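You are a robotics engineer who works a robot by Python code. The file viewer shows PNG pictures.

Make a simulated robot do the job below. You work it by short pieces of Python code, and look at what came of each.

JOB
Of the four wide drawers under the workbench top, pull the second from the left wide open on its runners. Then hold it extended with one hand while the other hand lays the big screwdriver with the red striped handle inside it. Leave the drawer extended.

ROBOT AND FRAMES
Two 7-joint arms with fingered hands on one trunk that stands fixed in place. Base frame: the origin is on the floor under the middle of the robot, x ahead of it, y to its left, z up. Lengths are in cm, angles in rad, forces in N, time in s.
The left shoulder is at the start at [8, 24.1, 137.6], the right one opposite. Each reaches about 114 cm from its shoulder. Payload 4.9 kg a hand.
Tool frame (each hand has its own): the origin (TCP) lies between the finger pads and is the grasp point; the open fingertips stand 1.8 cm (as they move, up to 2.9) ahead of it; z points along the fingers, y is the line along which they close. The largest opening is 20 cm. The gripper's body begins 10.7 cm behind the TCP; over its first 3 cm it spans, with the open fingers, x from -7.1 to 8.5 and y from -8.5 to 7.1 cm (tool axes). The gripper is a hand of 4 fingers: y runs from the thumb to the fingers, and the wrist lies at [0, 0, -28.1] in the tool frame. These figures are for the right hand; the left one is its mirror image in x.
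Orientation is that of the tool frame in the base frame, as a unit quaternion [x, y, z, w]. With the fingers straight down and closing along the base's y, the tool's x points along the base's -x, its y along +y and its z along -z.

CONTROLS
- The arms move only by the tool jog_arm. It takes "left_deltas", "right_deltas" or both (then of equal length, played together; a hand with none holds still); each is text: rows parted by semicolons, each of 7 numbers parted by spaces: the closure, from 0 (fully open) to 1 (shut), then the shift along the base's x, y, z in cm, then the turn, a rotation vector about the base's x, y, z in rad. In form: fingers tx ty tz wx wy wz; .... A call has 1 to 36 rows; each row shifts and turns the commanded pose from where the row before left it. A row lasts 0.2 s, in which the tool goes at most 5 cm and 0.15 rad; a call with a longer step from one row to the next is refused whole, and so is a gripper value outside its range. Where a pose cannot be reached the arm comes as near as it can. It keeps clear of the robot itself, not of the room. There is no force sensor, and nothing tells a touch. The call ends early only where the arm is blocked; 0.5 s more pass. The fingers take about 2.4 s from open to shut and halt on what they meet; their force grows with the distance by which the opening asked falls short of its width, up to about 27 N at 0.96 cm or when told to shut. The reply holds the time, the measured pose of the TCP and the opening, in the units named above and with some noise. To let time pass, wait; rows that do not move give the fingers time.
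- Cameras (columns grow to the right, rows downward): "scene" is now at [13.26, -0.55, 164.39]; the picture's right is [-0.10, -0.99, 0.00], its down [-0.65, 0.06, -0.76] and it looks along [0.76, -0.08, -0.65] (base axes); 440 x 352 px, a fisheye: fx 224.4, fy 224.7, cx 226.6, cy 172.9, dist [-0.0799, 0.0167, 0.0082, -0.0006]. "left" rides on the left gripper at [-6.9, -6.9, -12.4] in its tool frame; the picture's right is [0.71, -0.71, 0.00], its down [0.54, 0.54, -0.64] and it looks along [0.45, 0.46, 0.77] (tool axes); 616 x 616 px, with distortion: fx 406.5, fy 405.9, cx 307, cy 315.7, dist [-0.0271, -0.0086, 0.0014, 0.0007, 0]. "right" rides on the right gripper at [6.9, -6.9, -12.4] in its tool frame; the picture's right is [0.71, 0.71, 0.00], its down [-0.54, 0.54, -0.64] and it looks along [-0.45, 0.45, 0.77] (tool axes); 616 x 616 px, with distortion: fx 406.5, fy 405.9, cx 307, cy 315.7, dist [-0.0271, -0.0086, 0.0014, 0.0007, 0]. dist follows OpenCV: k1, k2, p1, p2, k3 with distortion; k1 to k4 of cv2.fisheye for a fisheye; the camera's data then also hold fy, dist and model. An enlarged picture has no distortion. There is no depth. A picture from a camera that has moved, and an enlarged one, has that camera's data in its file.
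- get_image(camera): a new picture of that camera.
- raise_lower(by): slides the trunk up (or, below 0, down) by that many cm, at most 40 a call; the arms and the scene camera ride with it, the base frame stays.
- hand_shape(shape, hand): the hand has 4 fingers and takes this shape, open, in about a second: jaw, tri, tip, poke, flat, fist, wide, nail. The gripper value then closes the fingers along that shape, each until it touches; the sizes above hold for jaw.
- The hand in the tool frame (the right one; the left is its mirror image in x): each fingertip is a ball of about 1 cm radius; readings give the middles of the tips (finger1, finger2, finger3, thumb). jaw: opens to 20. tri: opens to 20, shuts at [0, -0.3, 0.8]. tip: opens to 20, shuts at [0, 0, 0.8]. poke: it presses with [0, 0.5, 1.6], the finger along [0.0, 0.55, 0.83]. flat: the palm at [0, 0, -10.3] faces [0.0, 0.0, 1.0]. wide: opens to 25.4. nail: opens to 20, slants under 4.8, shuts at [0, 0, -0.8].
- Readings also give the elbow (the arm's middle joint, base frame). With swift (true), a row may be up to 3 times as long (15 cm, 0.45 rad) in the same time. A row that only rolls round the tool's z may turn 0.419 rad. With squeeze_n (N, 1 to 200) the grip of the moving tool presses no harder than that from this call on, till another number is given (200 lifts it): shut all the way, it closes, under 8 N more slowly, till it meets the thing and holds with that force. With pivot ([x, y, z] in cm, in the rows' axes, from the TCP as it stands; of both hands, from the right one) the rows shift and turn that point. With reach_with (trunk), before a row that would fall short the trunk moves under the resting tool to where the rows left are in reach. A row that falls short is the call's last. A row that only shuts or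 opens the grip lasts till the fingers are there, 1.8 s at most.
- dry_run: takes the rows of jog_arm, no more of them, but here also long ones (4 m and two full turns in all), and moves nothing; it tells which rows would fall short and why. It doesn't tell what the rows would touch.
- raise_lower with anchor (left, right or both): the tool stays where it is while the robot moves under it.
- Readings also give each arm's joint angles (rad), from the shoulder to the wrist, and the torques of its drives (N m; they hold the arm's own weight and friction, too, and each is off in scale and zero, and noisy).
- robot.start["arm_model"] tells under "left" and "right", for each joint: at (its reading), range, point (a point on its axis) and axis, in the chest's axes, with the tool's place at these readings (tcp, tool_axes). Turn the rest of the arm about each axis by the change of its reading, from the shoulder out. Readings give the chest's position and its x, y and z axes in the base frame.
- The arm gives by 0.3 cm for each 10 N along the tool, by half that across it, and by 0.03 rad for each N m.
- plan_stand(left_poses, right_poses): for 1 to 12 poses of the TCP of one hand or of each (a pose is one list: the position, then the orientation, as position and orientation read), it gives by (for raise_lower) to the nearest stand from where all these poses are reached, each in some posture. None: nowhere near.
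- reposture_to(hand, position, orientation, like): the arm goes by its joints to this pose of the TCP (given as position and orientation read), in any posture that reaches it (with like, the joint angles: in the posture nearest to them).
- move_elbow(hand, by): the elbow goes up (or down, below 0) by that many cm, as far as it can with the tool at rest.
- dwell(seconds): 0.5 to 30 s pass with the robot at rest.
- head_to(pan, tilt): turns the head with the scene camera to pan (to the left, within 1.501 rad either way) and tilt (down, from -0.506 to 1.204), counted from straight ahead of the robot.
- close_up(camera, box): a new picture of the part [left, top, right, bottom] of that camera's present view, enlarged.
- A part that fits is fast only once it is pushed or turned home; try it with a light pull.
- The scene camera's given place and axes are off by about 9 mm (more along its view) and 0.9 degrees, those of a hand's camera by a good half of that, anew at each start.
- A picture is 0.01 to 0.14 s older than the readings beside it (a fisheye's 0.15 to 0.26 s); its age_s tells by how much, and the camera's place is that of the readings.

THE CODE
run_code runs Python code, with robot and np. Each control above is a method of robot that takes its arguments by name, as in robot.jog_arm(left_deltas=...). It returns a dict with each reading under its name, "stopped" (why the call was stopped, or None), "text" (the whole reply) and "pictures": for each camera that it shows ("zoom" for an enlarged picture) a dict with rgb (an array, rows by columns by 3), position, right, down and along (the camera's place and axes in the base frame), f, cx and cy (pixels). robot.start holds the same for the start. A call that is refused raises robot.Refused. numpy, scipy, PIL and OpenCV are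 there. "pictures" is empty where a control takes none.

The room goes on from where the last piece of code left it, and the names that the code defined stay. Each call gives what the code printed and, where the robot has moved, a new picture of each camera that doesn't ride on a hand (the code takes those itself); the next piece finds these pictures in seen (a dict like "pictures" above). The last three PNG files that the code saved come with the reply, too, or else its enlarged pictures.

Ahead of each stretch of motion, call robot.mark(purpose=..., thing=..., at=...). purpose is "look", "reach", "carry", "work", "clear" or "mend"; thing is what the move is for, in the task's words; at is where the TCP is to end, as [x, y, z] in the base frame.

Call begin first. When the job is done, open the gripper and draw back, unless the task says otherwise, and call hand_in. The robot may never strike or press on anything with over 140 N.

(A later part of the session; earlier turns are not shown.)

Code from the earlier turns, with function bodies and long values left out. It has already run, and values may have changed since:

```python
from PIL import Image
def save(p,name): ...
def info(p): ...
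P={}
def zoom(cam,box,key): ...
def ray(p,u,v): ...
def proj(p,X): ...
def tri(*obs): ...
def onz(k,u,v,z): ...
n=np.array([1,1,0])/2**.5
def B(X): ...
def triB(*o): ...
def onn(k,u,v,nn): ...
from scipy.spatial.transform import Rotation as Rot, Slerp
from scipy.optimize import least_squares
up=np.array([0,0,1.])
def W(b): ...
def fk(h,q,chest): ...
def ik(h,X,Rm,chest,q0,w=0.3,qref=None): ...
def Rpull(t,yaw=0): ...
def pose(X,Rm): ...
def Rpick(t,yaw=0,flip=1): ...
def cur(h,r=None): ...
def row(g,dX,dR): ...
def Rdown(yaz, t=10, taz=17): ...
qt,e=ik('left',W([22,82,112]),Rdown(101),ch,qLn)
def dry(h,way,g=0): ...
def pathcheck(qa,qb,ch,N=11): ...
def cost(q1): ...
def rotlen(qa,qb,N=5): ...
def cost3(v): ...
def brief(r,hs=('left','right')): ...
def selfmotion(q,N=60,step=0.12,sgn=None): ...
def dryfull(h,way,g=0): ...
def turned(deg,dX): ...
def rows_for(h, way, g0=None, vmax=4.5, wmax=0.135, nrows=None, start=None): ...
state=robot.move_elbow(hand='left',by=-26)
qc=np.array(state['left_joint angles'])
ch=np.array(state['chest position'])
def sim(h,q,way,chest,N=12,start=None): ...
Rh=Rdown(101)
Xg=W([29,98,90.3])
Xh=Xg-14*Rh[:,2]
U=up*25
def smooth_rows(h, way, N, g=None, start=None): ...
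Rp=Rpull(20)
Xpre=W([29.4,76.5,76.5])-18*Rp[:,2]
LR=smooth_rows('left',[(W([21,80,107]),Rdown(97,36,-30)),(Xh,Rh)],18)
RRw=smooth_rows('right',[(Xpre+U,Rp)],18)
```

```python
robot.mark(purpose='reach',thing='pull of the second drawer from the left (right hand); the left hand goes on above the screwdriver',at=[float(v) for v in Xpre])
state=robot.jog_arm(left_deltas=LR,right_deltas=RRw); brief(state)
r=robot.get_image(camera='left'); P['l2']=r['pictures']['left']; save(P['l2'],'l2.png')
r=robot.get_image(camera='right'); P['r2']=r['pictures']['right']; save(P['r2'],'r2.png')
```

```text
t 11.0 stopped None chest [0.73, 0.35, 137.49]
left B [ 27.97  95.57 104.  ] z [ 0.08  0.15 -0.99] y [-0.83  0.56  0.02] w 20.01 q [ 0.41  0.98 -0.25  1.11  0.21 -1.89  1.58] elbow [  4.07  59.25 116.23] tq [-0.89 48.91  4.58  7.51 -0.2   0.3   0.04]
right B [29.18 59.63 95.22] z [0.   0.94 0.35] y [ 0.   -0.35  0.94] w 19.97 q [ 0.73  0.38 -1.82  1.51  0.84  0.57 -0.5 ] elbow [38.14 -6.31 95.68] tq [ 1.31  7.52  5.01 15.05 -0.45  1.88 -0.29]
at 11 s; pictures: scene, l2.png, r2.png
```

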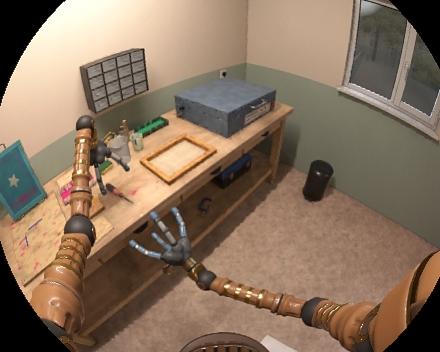

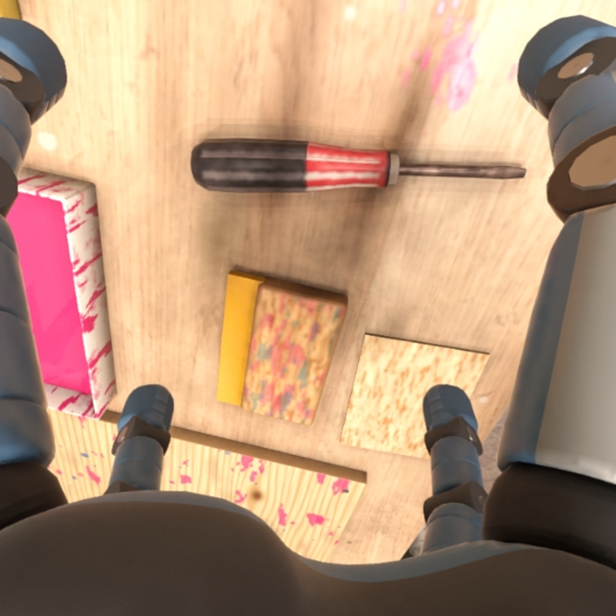

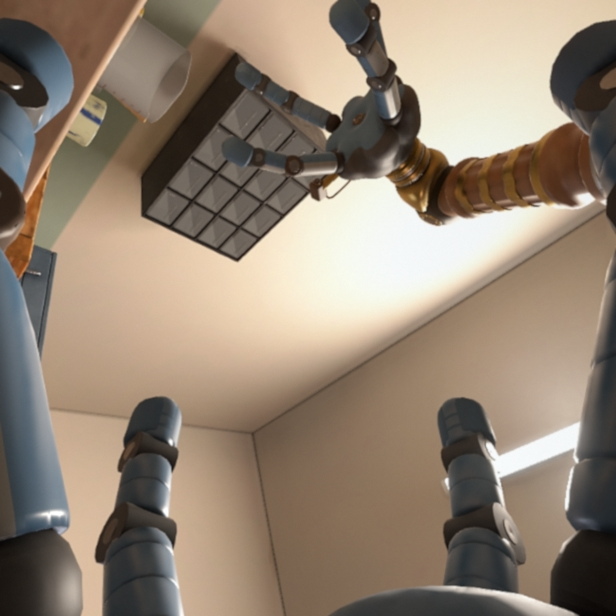

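```python
P['s1']=seen['scene']
state=robot.raise_lower(by=-25,anchor='left'); print(state['text'].split('\n')[0]); brief(state)
r=robot.get_image(camera='left'); P['l3']=r['pictures']['left']; save(P['l3'],'l3.png')
r=robot.get_image(camera='right'); P['r3']=r['pictures']['right']; save(P['r3'],'r3.png')
c=proj(P['r3'],W([29.4,77.5,77]))[0]; print(c)
zoom('right',[int(c[0]-80),max(0,int(c[1]-80)),int(c[0]+80),max(0,int(c[1]-80))+160],'z13')
```

```text
time: 15.4
t 15.4 stopped None chest [0.62, 0.29, 112.77]
left B [ 27.97  95.66 104.1 ] z [ 0.08  0.15 -0.98] y [-0.83  0.56  0.02] w 20.01 q [ 0.58  1.45 -0.67  0.98  0.78 -2.02  1.82] elbow [  0.16  65.98 110.6 ] tq [-0.62 48.93 11.5   5.4  -0.29  0.29  0.08]
right B [29.23 59.43 70.19] z [0.   0.94 0.34] y [ 0.01 -0.34  0.94] w 19.97 q [ 0.72  0.38 -1.82  1.51  0.85  0.57 -0.5 ] elbow [38.01 -6.46 70.66] tq [ 0.68  7.41  5.12 14.56 -0.5   2.13 -0.15]
[304.53 150.38]
z13 {'position': array([51.16, 19.95, 59.52]), 'right': array([-0.67,  0.32,  0.67]), 'down': array([-0.17, -0.94,  0.28]), 'along': array([0.72, 0.07, 0.69]), 'f': 1526.5, 'cx': 319.8, 'cy': 938.9, 'age_s': 0.029} (616, 616, 3)
at 15 s; pictures: scene, l3.png, r3.png, z13.png
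```

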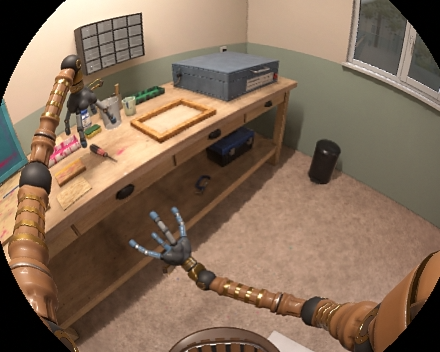

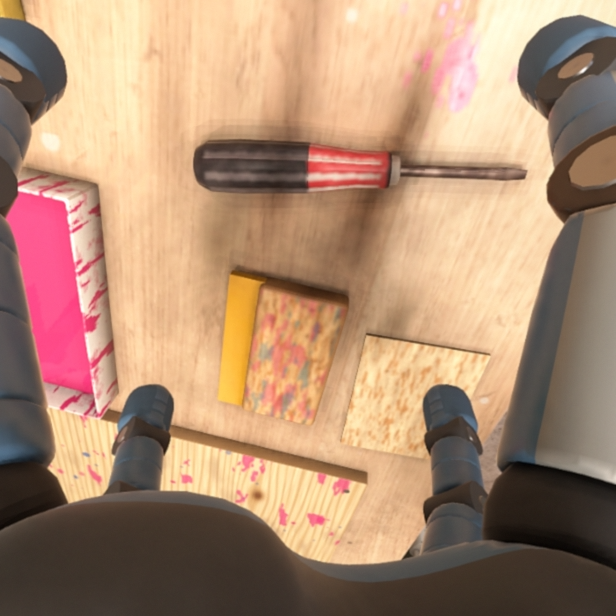

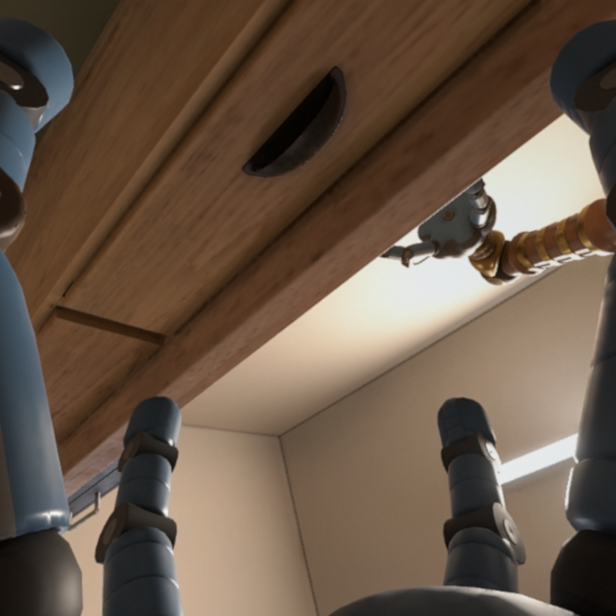

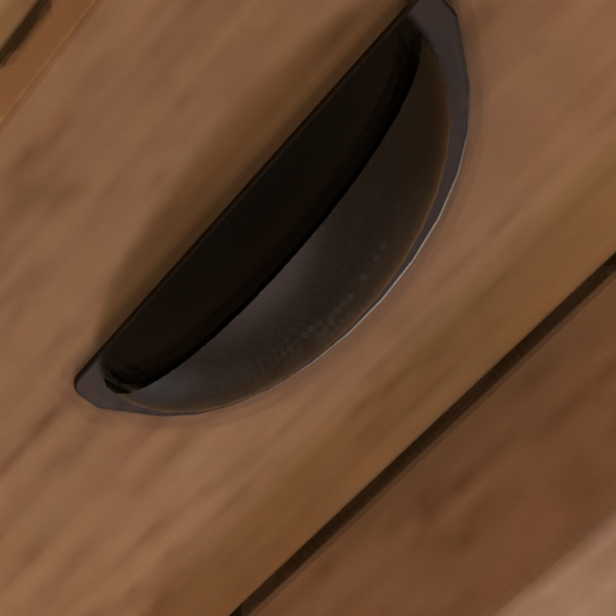

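```python
P['s2']=seen['scene']
def bright(key,g=0.45,k=2.0,sz=None):
    im=P[key]['rgb'].astype(float); I=Image.fromarray((255*np.clip(im/255*k,0,1)**g).astype(np.uint8))
    if sz: I=I.resize((sz,sz),Image.BICUBIC)
    I.save(key+'.png')
zoom('right',[232,58,360,186],'z14'); bright('z14')
zoom('scene',[98,165,152,219],'z15'); bright('z15',0.6,1.3,880)
zoom('right',[30,260,200,430],'z16'); bright('z16',0.6,1.5)
```

```text
z14 {'position': array([51.16, 19.95, 59.52]), 'right': array([-0.67,  0.32,  0.67]), 'down': array([-0.17, -0.94,  0.28]), 'along': array([0.72, 0.07, 0.69]), 'f': 1894.9, 'cx': 360.8, 'cy': 1224.1, 'age_s': 0.029} (616, 616, 3)
z15 {'position': array([ 13.19,  -0.61, 139.52]), 'right': array([-0.1 , -0.99,  0.  ]), 'down': array([-0.65,  0.06, -0.76]), 'along': array([ 0.76, -0.08, -0.65]), 'f': 1322.2, 'cx': 901.0, 'cy': 85.4, 'age_s': 0.204} (440, 440, 3)
z16 {'position': array([51.16, 19.95, 59.52]), 'right': array([-0.67,  0.32,  0.67]), 'down': array([-0.17, -0.94,  0.28]), 'along': array([0.72, 0.07, 0.69]), 'f': 1430.8, 'cx': 993.4, 'cy': 203.7, 'age_s': 0.029} (616, 616, 3)
at 15 s; pictures: z14.png, z15.png, z16.png
```

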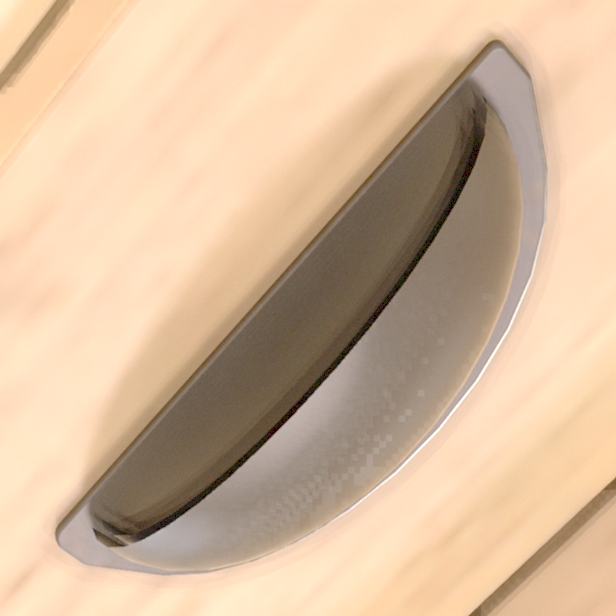

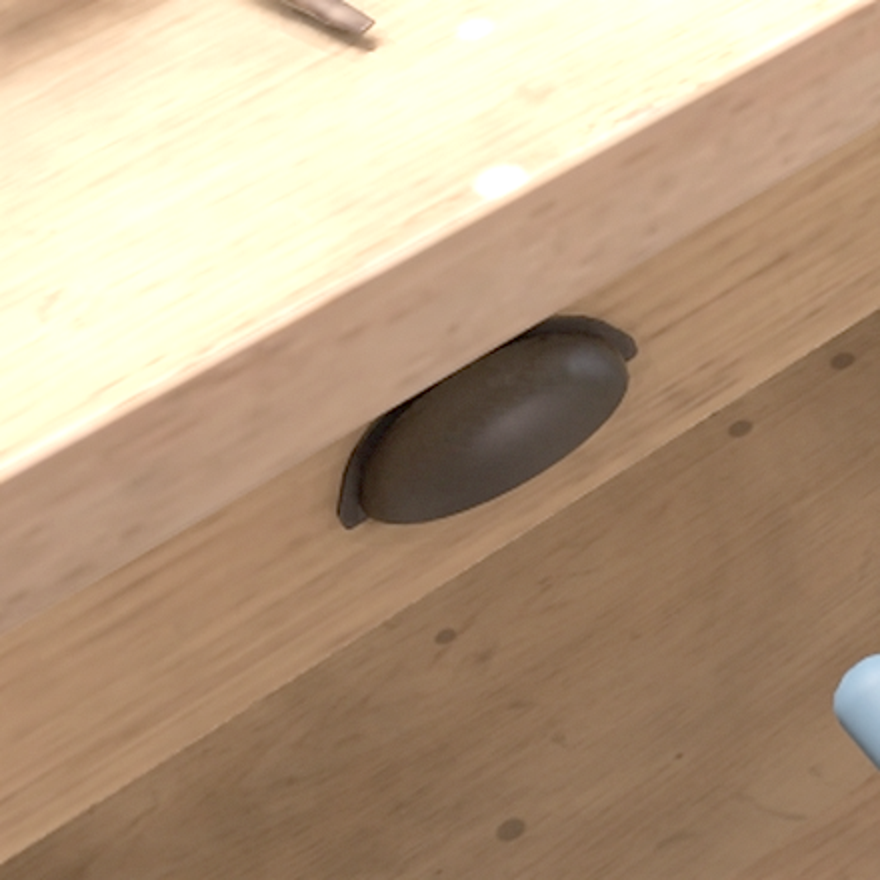

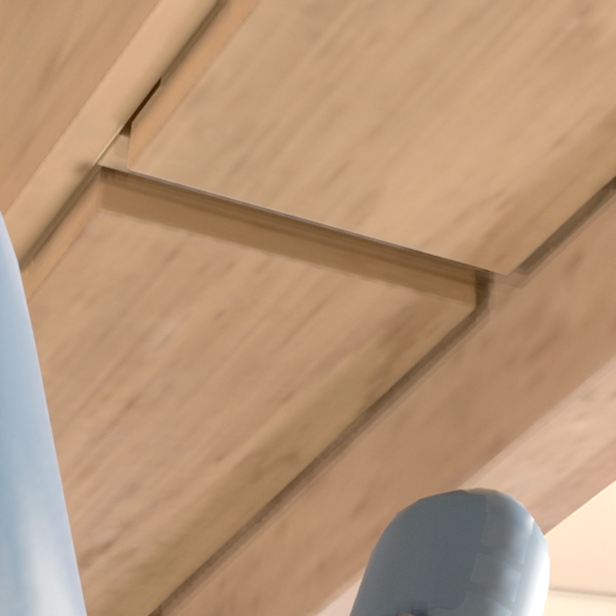

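```python
cam={'z1':'s','z6':'s','z15':'s','z12':'s','z11':'s','z2':'r','z3':'r','z8':'r','z10':'r','z14':'r','z16':'r','r3':'r','r0':'r','l0':'l','l1':'l','l2':'l','l3':'l'}
OBS={
'flL':[('z14',497,42),('z2',432,184),('z15',173,264),('z6',187,230)],
'flR':[('z14',57,535),('z2',94,184),('z15',318.5,175.5),('z6',313,138)],
'd2lr':[('z16',128,168),('z8',318,186)],
'd3ll':[('z16',100,210),('z8',258,186)],
'tip':[('z1',369,210),('z3',305,90),('z6',204,15),('z15',186,13),('l3',527,173),('l1',106,105),('z12',318,208)],
'spot':[('z1',401,251),('z2',353,386),('z6',265,93),('z15',250,91),('l1',196,126),('z12',345,243)],
'spot2':[('z6',248,10),('z15',238,14),('l1',129,87),('z2',168,570),('z3',217,34)],
'osb1':[('z10',430,154),('l3',367,334),('l1',26,268)][:2],
'osb2':[('z10',478,43),('l3',490,353),('l1',118,273)],
'spot3':[('l3',352,15),('z10',75,209)],
}
def corr(k,par):
    p=dict(P[k]); M=np.stack([p['right'],p['down'],p['along']],1); v=par[cam[k]]
    p['position']=np.array(p['position'])+M@v[:3]; M=M@Rot.from_rotvec(v[3:]).as_matrix()
    p['right'],p['down'],p['along']=M.T; return p
def BA(OBS):
    names=list(OBS); X0=np.array([tri(*OBS[k])[0] for k in names])
    def unpack(v): return {'s':v[:6],'r':v[6:12],'l':v[12:18]},v[18:].reshape(-1,3)
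    def f(v):
        par,X=unpack(v); res=[]
        for nm,x in zip(names,X):
            for k,u,w in OBS[nm]:
                o,d=ray(corr(k,par),u,w); e=x-o; res+=list((e-d*(e@d))/(0.05+0.001*np.linalg.norm(e)))
        res+=list(par['s']/np.array([.5,.5,.8,.009,.009,.009]))+list(par['r']/np.array([.3,.3,.4,.005,.005,.005]))+list(par['l']/np.array([.3,.3,.4,.005,.005,.005]))
        return np.array(res)
    s=least_squares(f,np.r_[np.zeros(18),X0.ravel()],loss='soft_l1'); par,X=unpack(s.x)
    for c in par: print(c,par[c][:3],np.degrees(par[c][3:]))
    for nm,x in zip(names,X):
        print(nm,B(x),[round(float(np.linalg.norm(np.cross(x-ray(corr(k,par),u,w)[0],ray(corr(k,par),u,w)[1]))),2) for k,u,w in OBS[nm]])
    return par,dict(zip(names,X))
par,PT=BA(OBS)
def cz(k,u,v,z):
    o,d=ray(corr(k,par),u,v);return B(o+d*(z-o[2])/d[2])
def cn(k,u,v,nn):
    o,d=ray(corr(k,par),u,v);return B(o+d*(nn-o@n)/(d@n))
zl=(PT['flL'][2]+PT['flR'][2])/2; nf=(PT['flL']+PT['flR'])@n/2
print('lip',[cz('z14',u,v,zl) for u,v in [(484,120),(440,235),(330,378),(230,478),(135,543)]])
print('lip top view',cz('z2',275,122,zl))
print('back bottom',cn('z14',280,272,nf),'flange top',cn('z14',430,440,nf),'drawer top',cn('z16',503,273,nf+0.1))
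```

```text
s [0.13 0.16 0.23] [-0.42  0.13 -0.45]
r [-0.12  0.03  0.54] [ 0.02 -0.03  0.12]
l [ 0.36  0.21 -0.36] [-0.    0.1   0.46]
flL [24.27 79.43 75.43] [0.02, 0.05, 0.07, 0.14]
flR [34.53 79.45 75.41] [0.03, 0.07, 0.01, 0.03]
d2lr [57.01 79.67 70.94] [0.01, 0.02]
d3ll [59.07 79.63 71.01] [0.0, 0.0]
tip [32.03 83.28 88.76] [0.14, 0.11, 0.07, 0.14, 0.02, 0.05, 0.13]
spot [31.09 74.86 88.03] [0.12, 0.0, 0.02, 0.08, 0.02, 0.02]
spot2 [34.43 82.01 88.01] [0.03, 0.04, 0.02, 0.02, 0.0]
osb1 [16.11 89.72 88.21] [0.05, 0.02]
osb2 [17.08 78.93 88.13] [0.06, 0.01, 0.04]
spot3 [38.24 96.69 88.02] [0.03, 0.07]
lip [array([25.01, 78.19, 75.42]), array([26.35, 76.95, 75.42]), array([28.79, 76.5 , 75.42]), array([30.96, 76.65, 75.42]), array([33.01, 77.42, 75.42])]
lip top view [29.58 76.93 75.42]
back bottom [28.78 79.44 75.29] flange top [29.19 79.44 79.41] drawer top [56.94 79.54 82.43]
at 15 s; pictures: none, as the robot has not moved
```

```python
Rp=Rpull(30); G=W([29.4,77.6,77.3]); Xs=G-6.5*Rp[:,2]-up*0.7
print(B(Xs))
print(dry('right',[(Xs+up*0,Rp),(G,Rp),(G-20*n,Rp),(G-35*n,Rp),(G-45*n,Rp)]))
robot.mark(purpose='reach',thing='pull of the second drawer from the left',at=[float(v) for v in G])
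state=robot.hand_shape(shape='nail',hand='right'); print(state['right_fingertips'],state['right_grip_width'])
rows=smooth_rows('right',[(Xs-7*Rp[:,2],Rpull(24)),(Xs,Rp)],12,g=(0.1,0.7,0.82,0.82))
print(rows)
print(robot.dry_run(right_deltas=rows)['text'])
```

```text
[29.4  71.97 73.35]
right hand would fall short: row 5 (row 5: joint 3 at its end (1 is at the shoulder); short by 3.5 cm and 0.0 rad; another posture of the arm reaches the last pose; with reach_with the robot looks for a place from which the rows are in reach)
[[14.12, -0.05, -0.75], [0.04, 10.89, 0.8], [-14.12, 0.01, -0.82], [-0.01, -10.97, 0.78]] 19.98
0.1771 0.4485 0.4166 -0.0732 0.0040 -0.0044 -0.0000;0.3143 0.7845 0.7320 -0.0989 0.0071 -0.0077 -0.0000;0.4857 0.9564 0.8988 -0.0767 0.0088 -0.0097 -0.0000;0.6571 0.9277 0.8800 -0.0376 0.0088 -0.0097 -0.0000;0.7257 0.8972 0.8603 -0.0125 0.0088 -0.0097 -0.0000;0.7600 0.8650 0.8397 0.0051 0.0098 -0.0104 -0.0000;0.7943 0.8390 0.8222 0.2192 0.0136 -0.0136 -0.0000;0.8200 0.8153 0.8059 0.4903 0.0136 -0.0136 0.0000;0.8200 0.7900 0.7888 0.7050 0.0136 -0.0136 -0.0000;0.8200 0.7630 0.7708 0.8633 0.0136 -0.0136 0.0000;0.8200 0.5900 0.6032 0.7667 0.0109 -0.0109 -0.0000;0.8200 0.3235 0.3339 0.4491 0.0061 -0.0061 -0.0000
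every row is in reach
right fingertips at the last pose, as now bent (base frame): [[61.2, 39.6, 73.1], [68.3, 26.8, 83.3], [81.1, 19.7, 73.1], [76.0, 34.5, 64.3]]
at 16 s; pictures: scene
```

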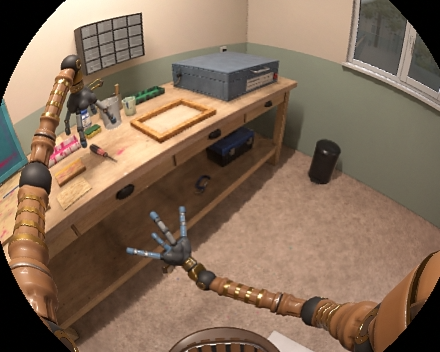

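```python
state=robot.jog_arm(right_deltas=rows); brief(state,('right',)); print(state['right_fingertips'])
def tipsB(h):
    X,R=cur(h); return np.array([B(X+R@np.array(t)) for t in state[h+'_fingertips']])
print(tipsB('right'))
r=robot.get_image(camera='right'); P['r4']=r['pictures']['right']; bright('r4',0.7,1.4)
zoom('scene',[100,165,180,245],'z17'); bright('z17',0.7,1.3,880)
```

```text
t 19.9 stopped None chest [0.65, 0.32, 112.57]
right B [29.31 71.86 73.55] z [-0.    0.87  0.49] y [ 0.   -0.49  0.87] w 3.57 q [-0.01  0.61 -1.35  1.02  0.95  0.9  -0.36] elbow [38.18 10.27 76.36] tq [ 1.55 23.13  6.73 13.09 -0.44  1.81 -0.18]
[[14.35, 0.02, -1.27], [0.02, 2.53, -0.91], [-14.54, -0.02, -1.18], [0.03, -2.73, -0.81]]
[[14.96 70.72 72.94]
 [29.29 69.82 75.3 ]
 [43.85 70.88 72.95]
 [29.28 72.51 70.78]]
z17 {'position': array([ 13.24,  -0.55, 139.41]), 'right': array([-0.1 , -0.99,  0.  ]), 'down': array([-0.65,  0.06, -0.76]), 'along': array([ 0.76, -0.08, -0.65]), 'f': 920.1, 'cx': 634.3, 'cy': 58.2, 'age_s': 0.211} (440, 440, 3)
at 20 s; pictures: scene, r4.png, z17.png
```

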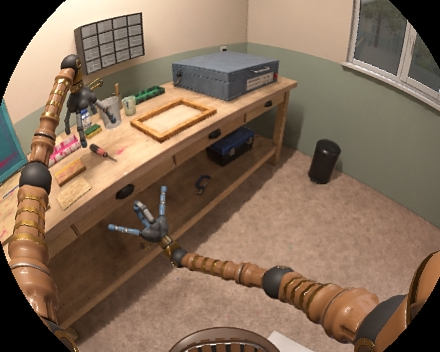

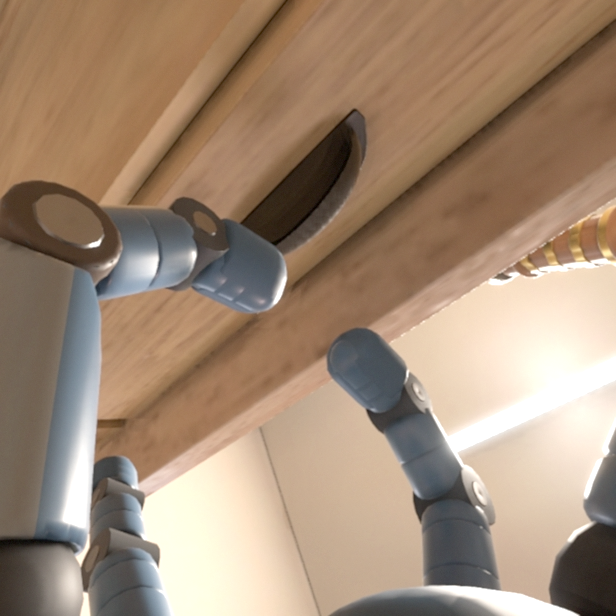

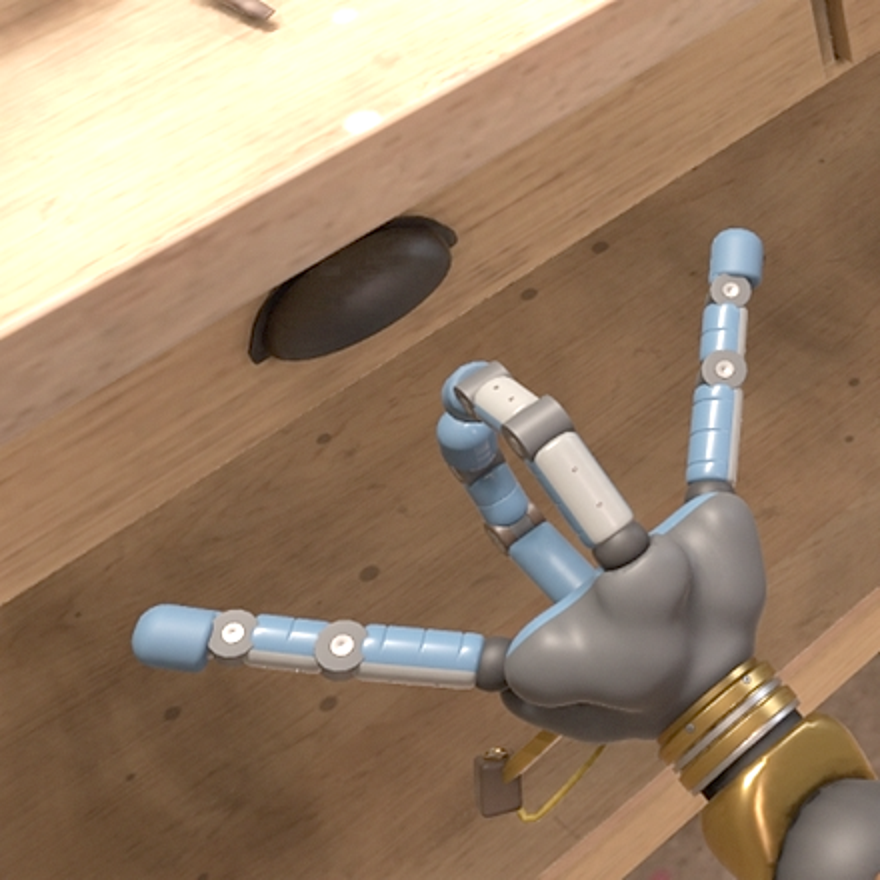

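```python
zoom('right',[170,95,440,365],'z18'); bright('z18',0.6,1.6)
cam.update({'r4':'r','z18':'r','z17':'s'})
OBS['flL']+= [('r4',356,109.5),('z17',257/2,364/2)]; OBS['flR']+=[('z17',457/2,239/2)]
par,PT=BA(OBS)
Xr,Rr=cur('right')
def ontool(k,u,v,x,Xr,Rr):
    o,d=ray(corr(k,par),u,v); o=Rr.T@(o-Xr); d=Rr.T@d; return o+d*(x-o[0])/d[0]
for nm,u,v,x in (('th DIP',205,222,1.05),('th PIP',70,222,1.2),('th tip',260,280,0),('f DIP',418,392,1.05),('f PIP',478,490,1.2),('f tip',355,355,0)):
    t=ontool('r4',u,v,x,Xr,Rr); print(nm,t,B(Xr+Rr@t))
print(proj(corr('r4',par),[Xr+Rr@np.array(t) for t in state['right_fingertips']]))
zl=(PT['flL'][2]+PT['flR'][2])/2
print([cz('r4',u,v,zl) for u,v in [(352,145),(335,183),(315,210),(290,235)]])
```

```text
z18 {'position': array([61.59, 29.91, 61.52]), 'right': array([-0.75,  0.25,  0.61]), 'down': array([-0.2 , -0.97,  0.15]), 'along': array([ 0.63, -0.01,  0.78]), 'f': 913.5, 'cx': 313.0, 'cy': 504.7, 'age_s': 0.035} (616, 616, 3)
s [0.12 0.15 0.22] [-0.44  0.15 -0.43]
r [-0.14  0.02  0.55] [ 0.02 -0.01  0.1 ]
l [ 0.38  0.22 -0.36] [-0.    0.1   0.45]
flL [24.26 79.39 75.41] [0.02, 0.03, 0.06, 0.17, 0.01, 0.08]
flR [34.53 79.45 75.4 ] [0.03, 0.07, 0.01, 0.02, 0.05]
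d2lr [56.99 79.67 70.94] [0.01, 0.01]
d3ll [59.06 79.62 71.01] [0.0, 0.0]
tip [32.02 83.26 88.75] [0.14, 0.12, 0.07, 0.14, 0.02, 0.05, 0.13]
spot [31.08 74.85 88.02] [0.12, 0.01, 0.02, 0.08, 0.02, 0.02]
spot2 [34.42 81.99 88.01] [0.03, 0.04, 0.02, 0.02, 0.0]
osb1 [16.09 89.7  88.2 ] [0.05, 0.03]
osb2 [17.07 78.91 88.12] [0.07, 0.01, 0.04]
spot3 [38.23 96.68 88.01] [0.03, 0.06]
th DIP [ 1.05 -5.07 -1.72] [28.26 72.87 68.29]
th PIP [ 1.2  -7.39 -5.11] [28.11 71.07 64.6 ]
th tip [ 0.   -2.32 -0.62] [29.31 72.47 71.22]
f DIP [ 1.05  4.78 -1.88] [28.27 67.86 76.78]
f PIP [ 1.2   7.04 -4.99] [28.13 64.04 77.2 ]
f tip [ 0.    2.51 -0.77] [29.31 69.96 75.36]
[[779.   -17.45]
 [356.09 357.7 ]
 [108.6  476.59]
 [250.55 275.47]]
[array([25.21, 78.01, 75.4 ]), array([26.68, 77.08, 75.4 ]), array([28.08, 76.71, 75.4 ]), array([29.74, 76.62, 75.4 ])]
at 20 s; pictures: z18.png
```

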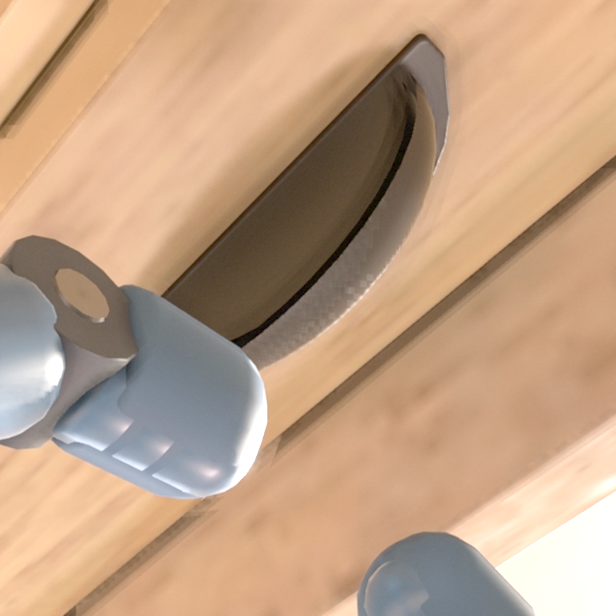

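```python
Rp=Rpull(24); th=np.array([0,-2.75,-0.85])
Xe=W([29.4,78.2,74.0])-Rp@th; print(B(Xe))
rows=smooth_rows('right',[(Xe,Rp)],7,g=(0.82,0.82))
state=robot.jog_arm(right_deltas=rows); brief(state,('right',)); print(state['right_fingertips']); print(tipsB('right'))
r=robot.get_image(camera='right'); P['r5']=r['pictures']['right']; cam['r5']='r'
zoom('right',[170,170,440,440],'z19'); bright('z19',0.6,1.6)
zoom('scene',[100,170,160,230],'z20'); bright('z20',0.7,1.3,880)
```

```text
[29.4  77.86 76.86]
t 21.8 stopped None chest [0.64, 0.31, 112.56]
right B [29.56 77.78 76.64] z [0.   0.92 0.4 ] y [-0.   -0.4   0.92] w 3.56 q [-0.09  0.67 -1.23  1.03  1.06  0.71 -0.45] elbow [37.93 13.17 78.49] tq [ 1.09 28.04  8.51 13.28 -0.36  2.23 -0.19]
[[14.61, -0.01, -1.27], [0.06, 2.79, -0.85], [-14.61, 0.11, -1.29], [0.03, -2.73, -0.81]]
[[14.94 76.71 76.09]
 [29.48 75.88 78.85]
 [44.16 76.47 76.25]
 [29.53 78.14 73.81]]
z19 {'position': array([64.98, 33.12, 65.37]), 'right': array([-0.7 ,  0.3 ,  0.65]), 'down': array([-0.19, -0.95,  0.24]), 'along': array([0.69, 0.04, 0.73]), 'f': 919.0, 'cx': 312.8, 'cy': 333.0, 'age_s': 0.031} (616, 616, 3)
z20 {'position': array([ 13.23,  -0.57, 139.4 ]), 'right': array([-0.1 , -0.99,  0.  ]), 'down': array([-0.65,  0.06, -0.76]), 'along': array([ 0.76, -0.08, -0.65]), 'f': 1198.0, 'cx': 808.9, 'cy': 46.3, 'age_s': 0.206} (440, 440, 3)
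at 22 s; pictures: scene, z19.png, z20.png
```

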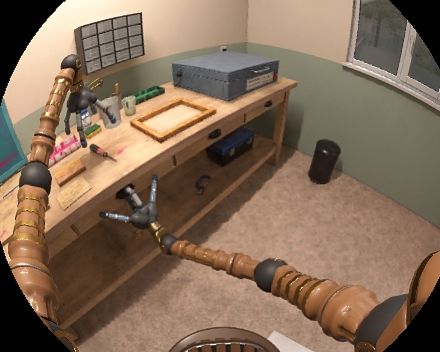

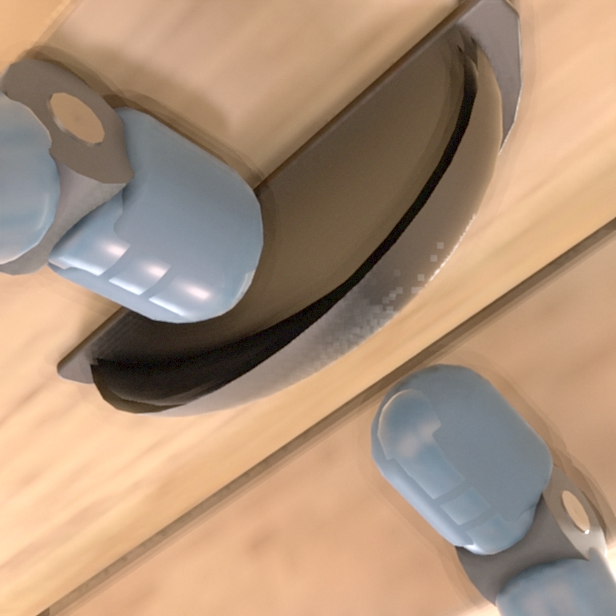

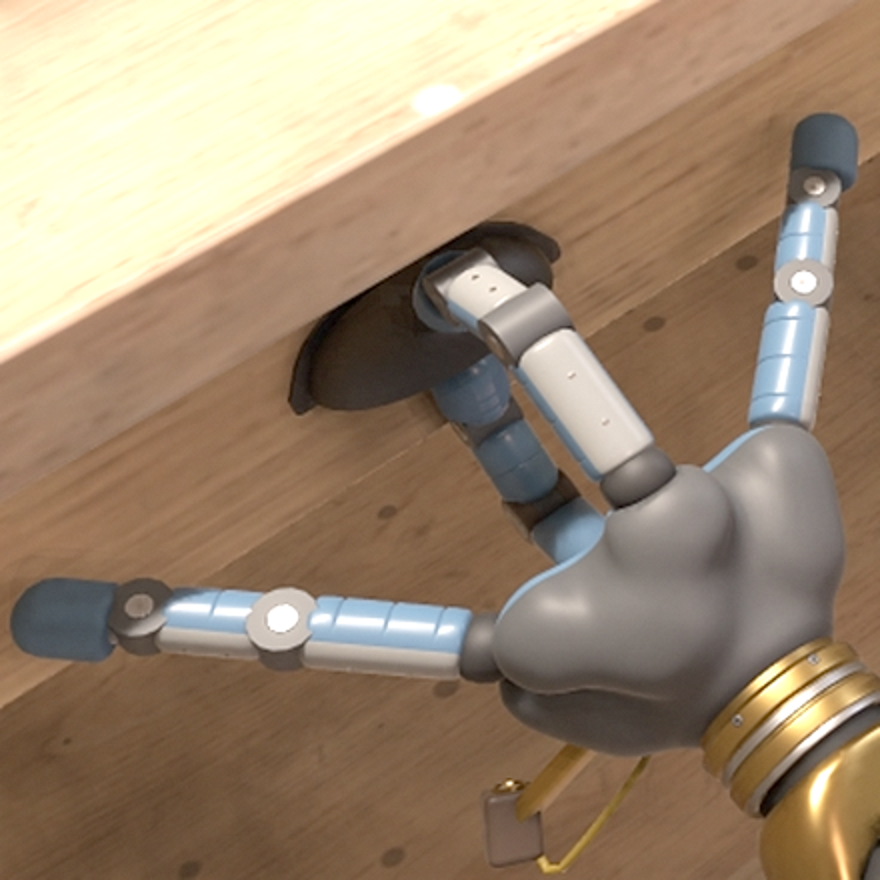

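```python
def rw(g,b,w=(0,0,0)): return ' '.join('%.4f'%v for v in [g,*W(b),*w])
rows=[rw(0.847,[0,0.08,0.4]),rw(0.874,[0,0.12,0.45]),rw(0.902,[0,0.14,0.45]),rw(0.93,[0,0.14,0.45])]
state=robot.jog_arm(right_deltas=';'.join(rows)); brief(state,('right',)); print(state['right_fingertips']); print(tipsB('right'))
zoom('right',[170,170,440,440],'z21'); bright('z21',0.6,1.6)
ft=np.array(state['right_fingertips'])
if abs(ft[3,1]+ft[1,1])<0.5:
    state=robot.jog_arm(right_deltas=rw(1,[0,0,0])); brief(state,('right',)); print(state['right_fingertips']); print(tipsB('right'))
    zoom('right',[170,170,440,440],'z22'); bright('z22',0.6,1.6)
```

```text
t 23.1 stopped None chest [0.65, 0.3, 112.54]
right B [29.51 78.26 78.22] z [0.01 0.92 0.4 ] y [-0.01 -0.4   0.92] w 2.68 q [-0.08  0.68 -1.24  1.07  1.1   0.68 -0.49] elbow [38.63 13.31 78.6 ] tq [-0.05 29.82  9.31 14.17 -0.66  2.32 -0.19]
[[13.42, 0.08, -0.42], [0.02, 1.78, -1.07], [-13.28, 0.06, -0.34], [0.05, -2.03, -1.05]]
[[16.09 77.94 78.07]
 [29.47 76.56 79.42]
 [42.78 77.82 78.19]
 [29.47 78.1  75.94]]
z21 {'position': array([65.15, 33.46, 66.87]), 'right': array([-0.7 ,  0.31,  0.65]), 'down': array([-0.19, -0.95,  0.24]), 'along': array([0.69, 0.05, 0.72]), 'f': 919.0, 'cx': 312.8, 'cy': 333.0, 'age_s': 0.024} (616, 616, 3)
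t 24.1 stopped None chest [0.67, 0.32, 112.55]
right B [29.5  78.29 78.22] z [0.01 0.92 0.4 ] y [-0.   -0.4   0.92] w 2.14 q [-0.08  0.68 -1.24  1.07  1.1   0.69 -0.48] elbow [38.6  13.31 78.84] tq [-0.06 30.24  8.85 13.71 -0.7   2.45 -0.11]
[[13.62, -0.05, -0.45], [0.07, 1.56, -1.09], [-13.65, 0.02, -0.58], [-0.03, -1.89, -1.13]]
[[15.88 77.99 77.98]
 [29.42 76.67 79.21]
 [43.15 77.66 78.02]
 [29.53 78.01 76.04]]
z22 {'position': array([65.26, 33.32, 66.78]), 'right': array([-0.7 ,  0.3 ,  0.65]), 'down': array([-0.19, -0.95,  0.24]), 'along': array([0.69, 0.04, 0.72]), 'f': 919.0, 'cx': 312.8, 'cy': 333.0, 'age_s': 0.022} (616, 616, 3)
at 24 s; pictures: scene, z21.png, z22.png
```

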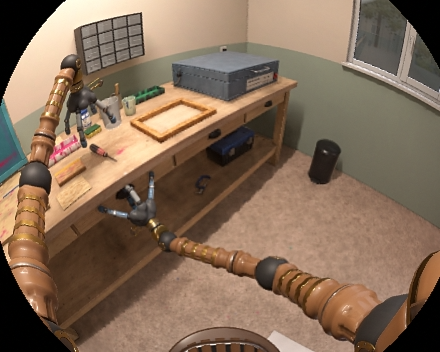

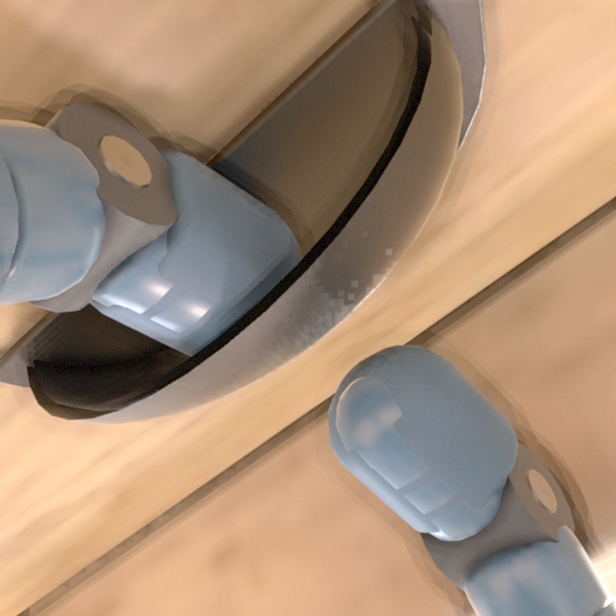

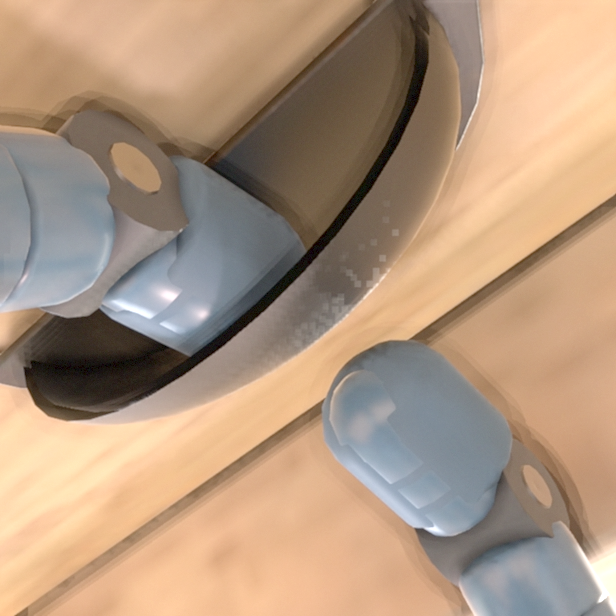

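```python
Xgrip,Rgrip=cur('right')
robot.mark(purpose='work',thing='second drawer from the left',at=[float(v) for v in Xgrip-12*n])
steps=[0.3,0.6,0.9,1.2,1.5,1.5,1.5,1.5,1.2,1.0,0.8]
state=robot.jog_arm(right_deltas=';'.join(rw(1,[0,-s,0]) for s in steps)); brief(state,('right',)); print(state['right_fingertips']); print(tipsB('right'))
r=robot.get_image(camera='right'); P['r6']=r['pictures']['right']; bright('r6',0.6,1.6)
zoom('scene',[60,120,220,280],'z23'); bright('z23',0.7,1.3,880)
```

```text
t 26.8 stopped None chest [0.88, 0.36, 112.57]
right B [29.54 66.57 78.01] z [0.   0.92 0.4 ] y [-0.   -0.4   0.92] w 0.52 q [ 0.36  0.44 -1.45  1.47  0.94  0.53 -0.57] elbow [38.58  0.16 72.28] tq [ 0.56 18.62  9.29 26.36 -1.79  5.88 -0.09]
[[12.24, -0.07, 0.26], [0.05, 0.11, -1.61], [-12.35, 0.05, 0.28], [0.02, -1.58, -0.74]]
[[17.3  66.91 78.02]
 [29.48 65.05 77.47]
 [41.89 66.74 78.2 ]
 [29.52 66.53 76.27]]
z23 {'position': array([ 13.41,  -0.5 , 139.37]), 'right': array([-0.1 , -0.99,  0.  ]), 'down': array([-0.65,  0.06, -0.76]), 'along': array([ 0.76, -0.08, -0.65]), 'f': 400.0, 'cx': 451.6, 'cy': 139.0, 'age_s': 0.225} (440, 440, 3)
at 27 s; pictures: scene, r6.png, z23.png
```

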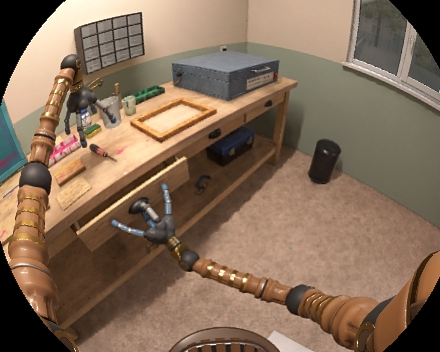

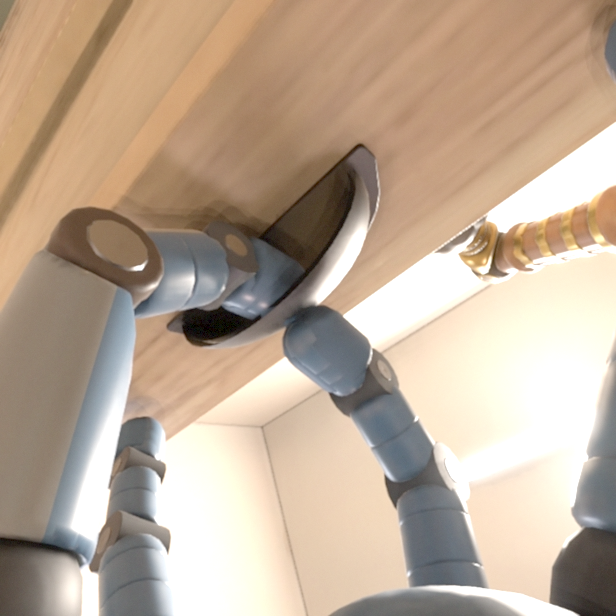

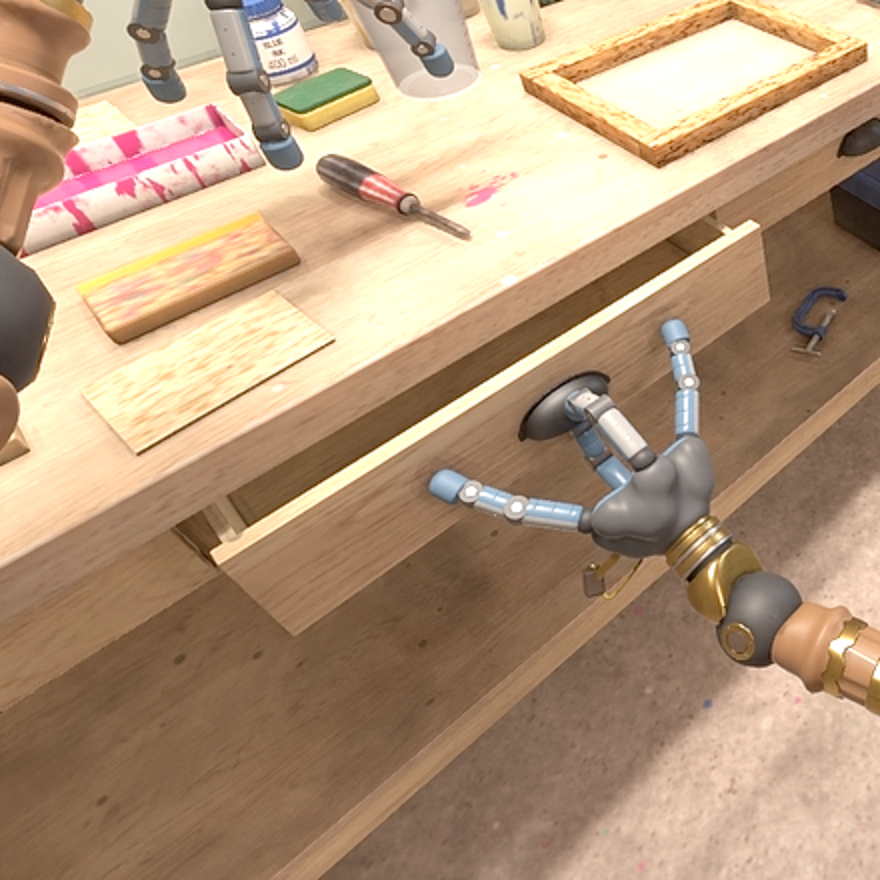

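```python
im=P['r3']['rgb'][:330,:330].astype(float); Image.fromarray((255*np.clip(im/255*2,0,1)**0.55).astype(np.uint8)).resize((990,990),Image.BICUBIC).save('r3b.png')
for u,v in [(75,65),(105,30),(133,0)]: print(cz('r3',u,v,71.0),cz('r3',u,v,72.0))
print('bench back',cz('z10',200,470,88))
zoom('scene',[65,205,105,245],'z24'); bright('z24',0.7,1.3,880)
zoom('right',[0,0,260,260],'z25'); bright('z25',0.7,1.3)
print(dry('right',[(Xgrip-s*n,Rgrip) for s in (20,30,35,40,45,50)],1))
```

```text
[ 71.98 164.95  71.  ] [ 76.41 175.17  72.  ]
[ 55.5  149.44  71.  ] [ 58.46 158.28  72.  ]
[ 44.52 137.93  71.  ] [ 46.5  145.74  72.  ]
bench back [ 19.85 147.68  88.  ]
z24 {'position': array([ 13.41,  -0.5 , 139.37]), 'right': array([-0.1 , -0.99,  0.  ]), 'down': array([-0.65,  0.06, -0.76]), 'along': array([ 0.76, -0.08, -0.65]), 'f': 1214.3, 'cx': 1200.1, 'cy': -148.0, 'age_s': 0.225} (440, 440, 3)
z25 {'position': array([57.05, 25.23, 66.54]), 'right': array([-0.7 ,  0.3 ,  0.64]), 'down': array([-0.19, -0.95,  0.24]), 'along': array([0.68, 0.04, 0.73]), 'f': 896.8, 'cx': 718.3, 'cy': 739.2, 'age_s': 0.016} (616, 616, 3)
every row is in reach
at 27 s; pictures: scene, r3b.png, z24.png, z25.png
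```

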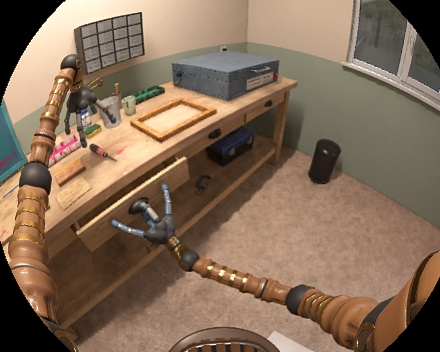

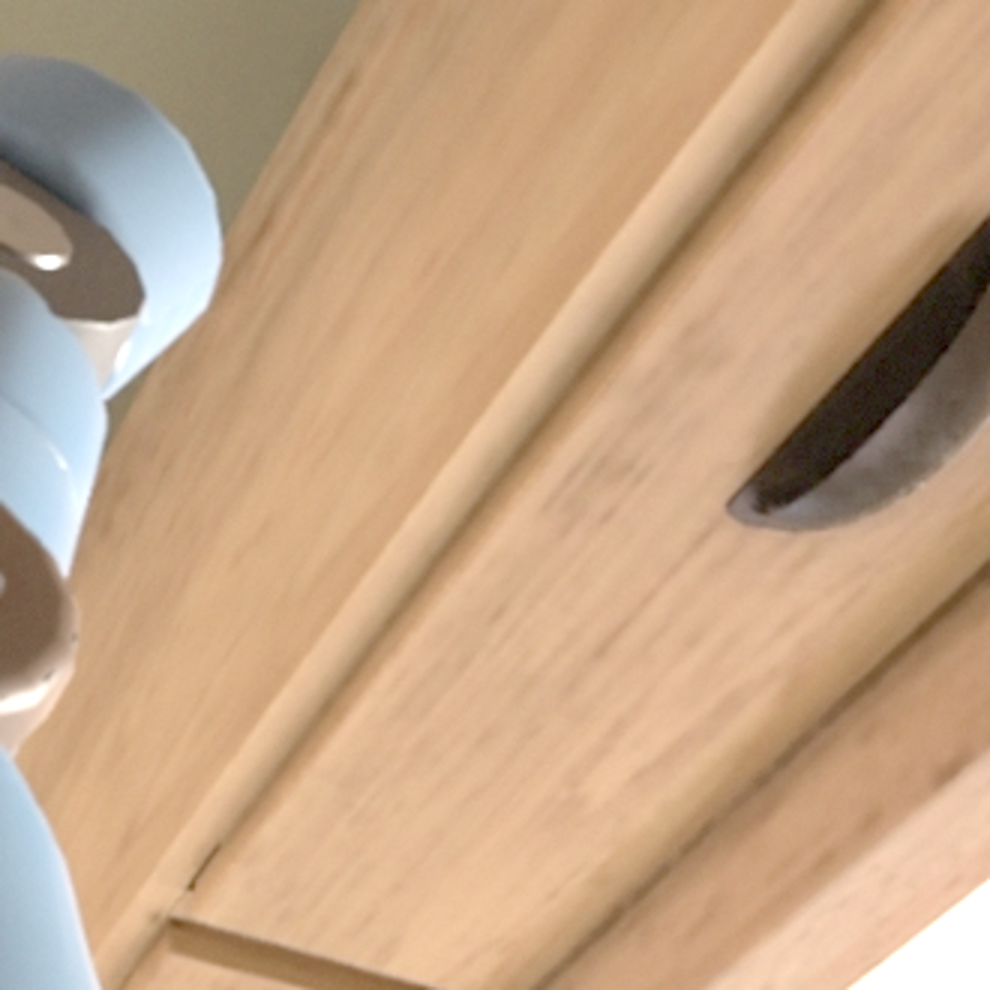

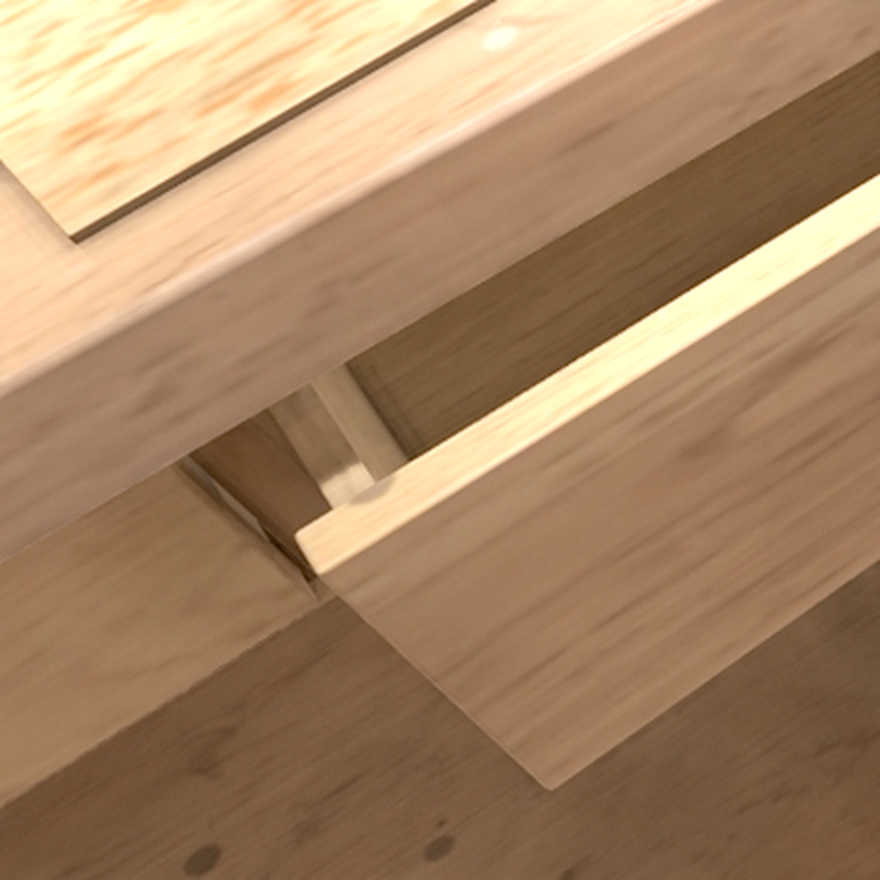

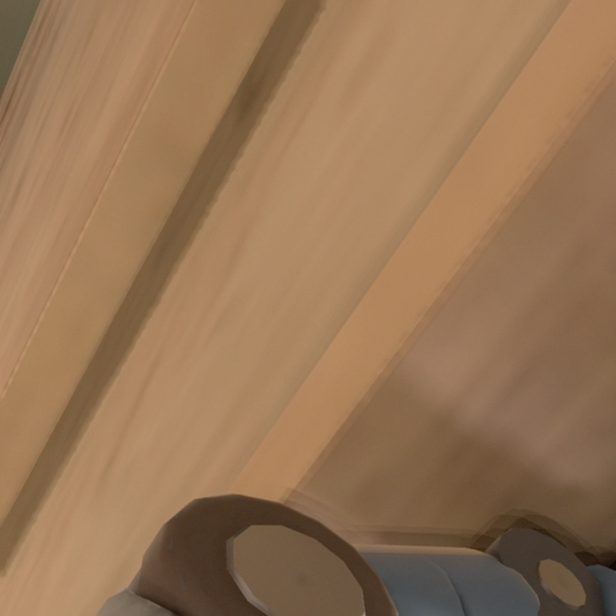

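```python
print('white corner',tri(('s1',267,336),('s2',273,332)))
ch=np.array(state['chest position']); qr=np.array(state['right_joint angles'])
sim('right',qr,[(Xgrip-45*n,Rgrip)],ch)
print(proj(P['s1'],[W([40,-20,72]),W([40,-30,75]),W([40,-20,0]),W([40,-30,0])]),proj(P['s0'],[W([40,-20,72]),W([40,-30,75])]))
Image.fromarray(np.vstack([np.asarray(P[k]['rgb'])[230:352,220:440] for k in ('s0','s1','s2')]).astype(np.uint8)).resize((660,1098),Image.BICUBIC).save('corner.png')
```

```text
white corner (array([ 28.14, -33.92, -16.22]), [0.03, 0.03])
   [ 0.83  0.39 -1.86  1.68  0.92  0.49 -0.61] 0.01 elbow [38.74 -7.71 70.72]
   [ 1.16  0.5  -2.24  1.86  1.02  0.56 -0.71] 0.0 elbow [ 41.85 -15.03  72.06]
   [ 1.33  0.65 -2.49  2.    1.06  0.67 -0.75] 0.0 elbow [ 45.12 -21.65  75.  ]
   [ 1.16  0.9  -2.57  2.08  1.21  0.93 -0.82] 3.15 elbow [ 54.19 -21.11  82.  ]
[[326.07 334.79]
 [346.73 342.02]
 [285.4  347.51]
 [296.43 353.28]] [[326.12 334.78]
 [346.78 342.01]]
at 27 s; pictures: corner.png
```

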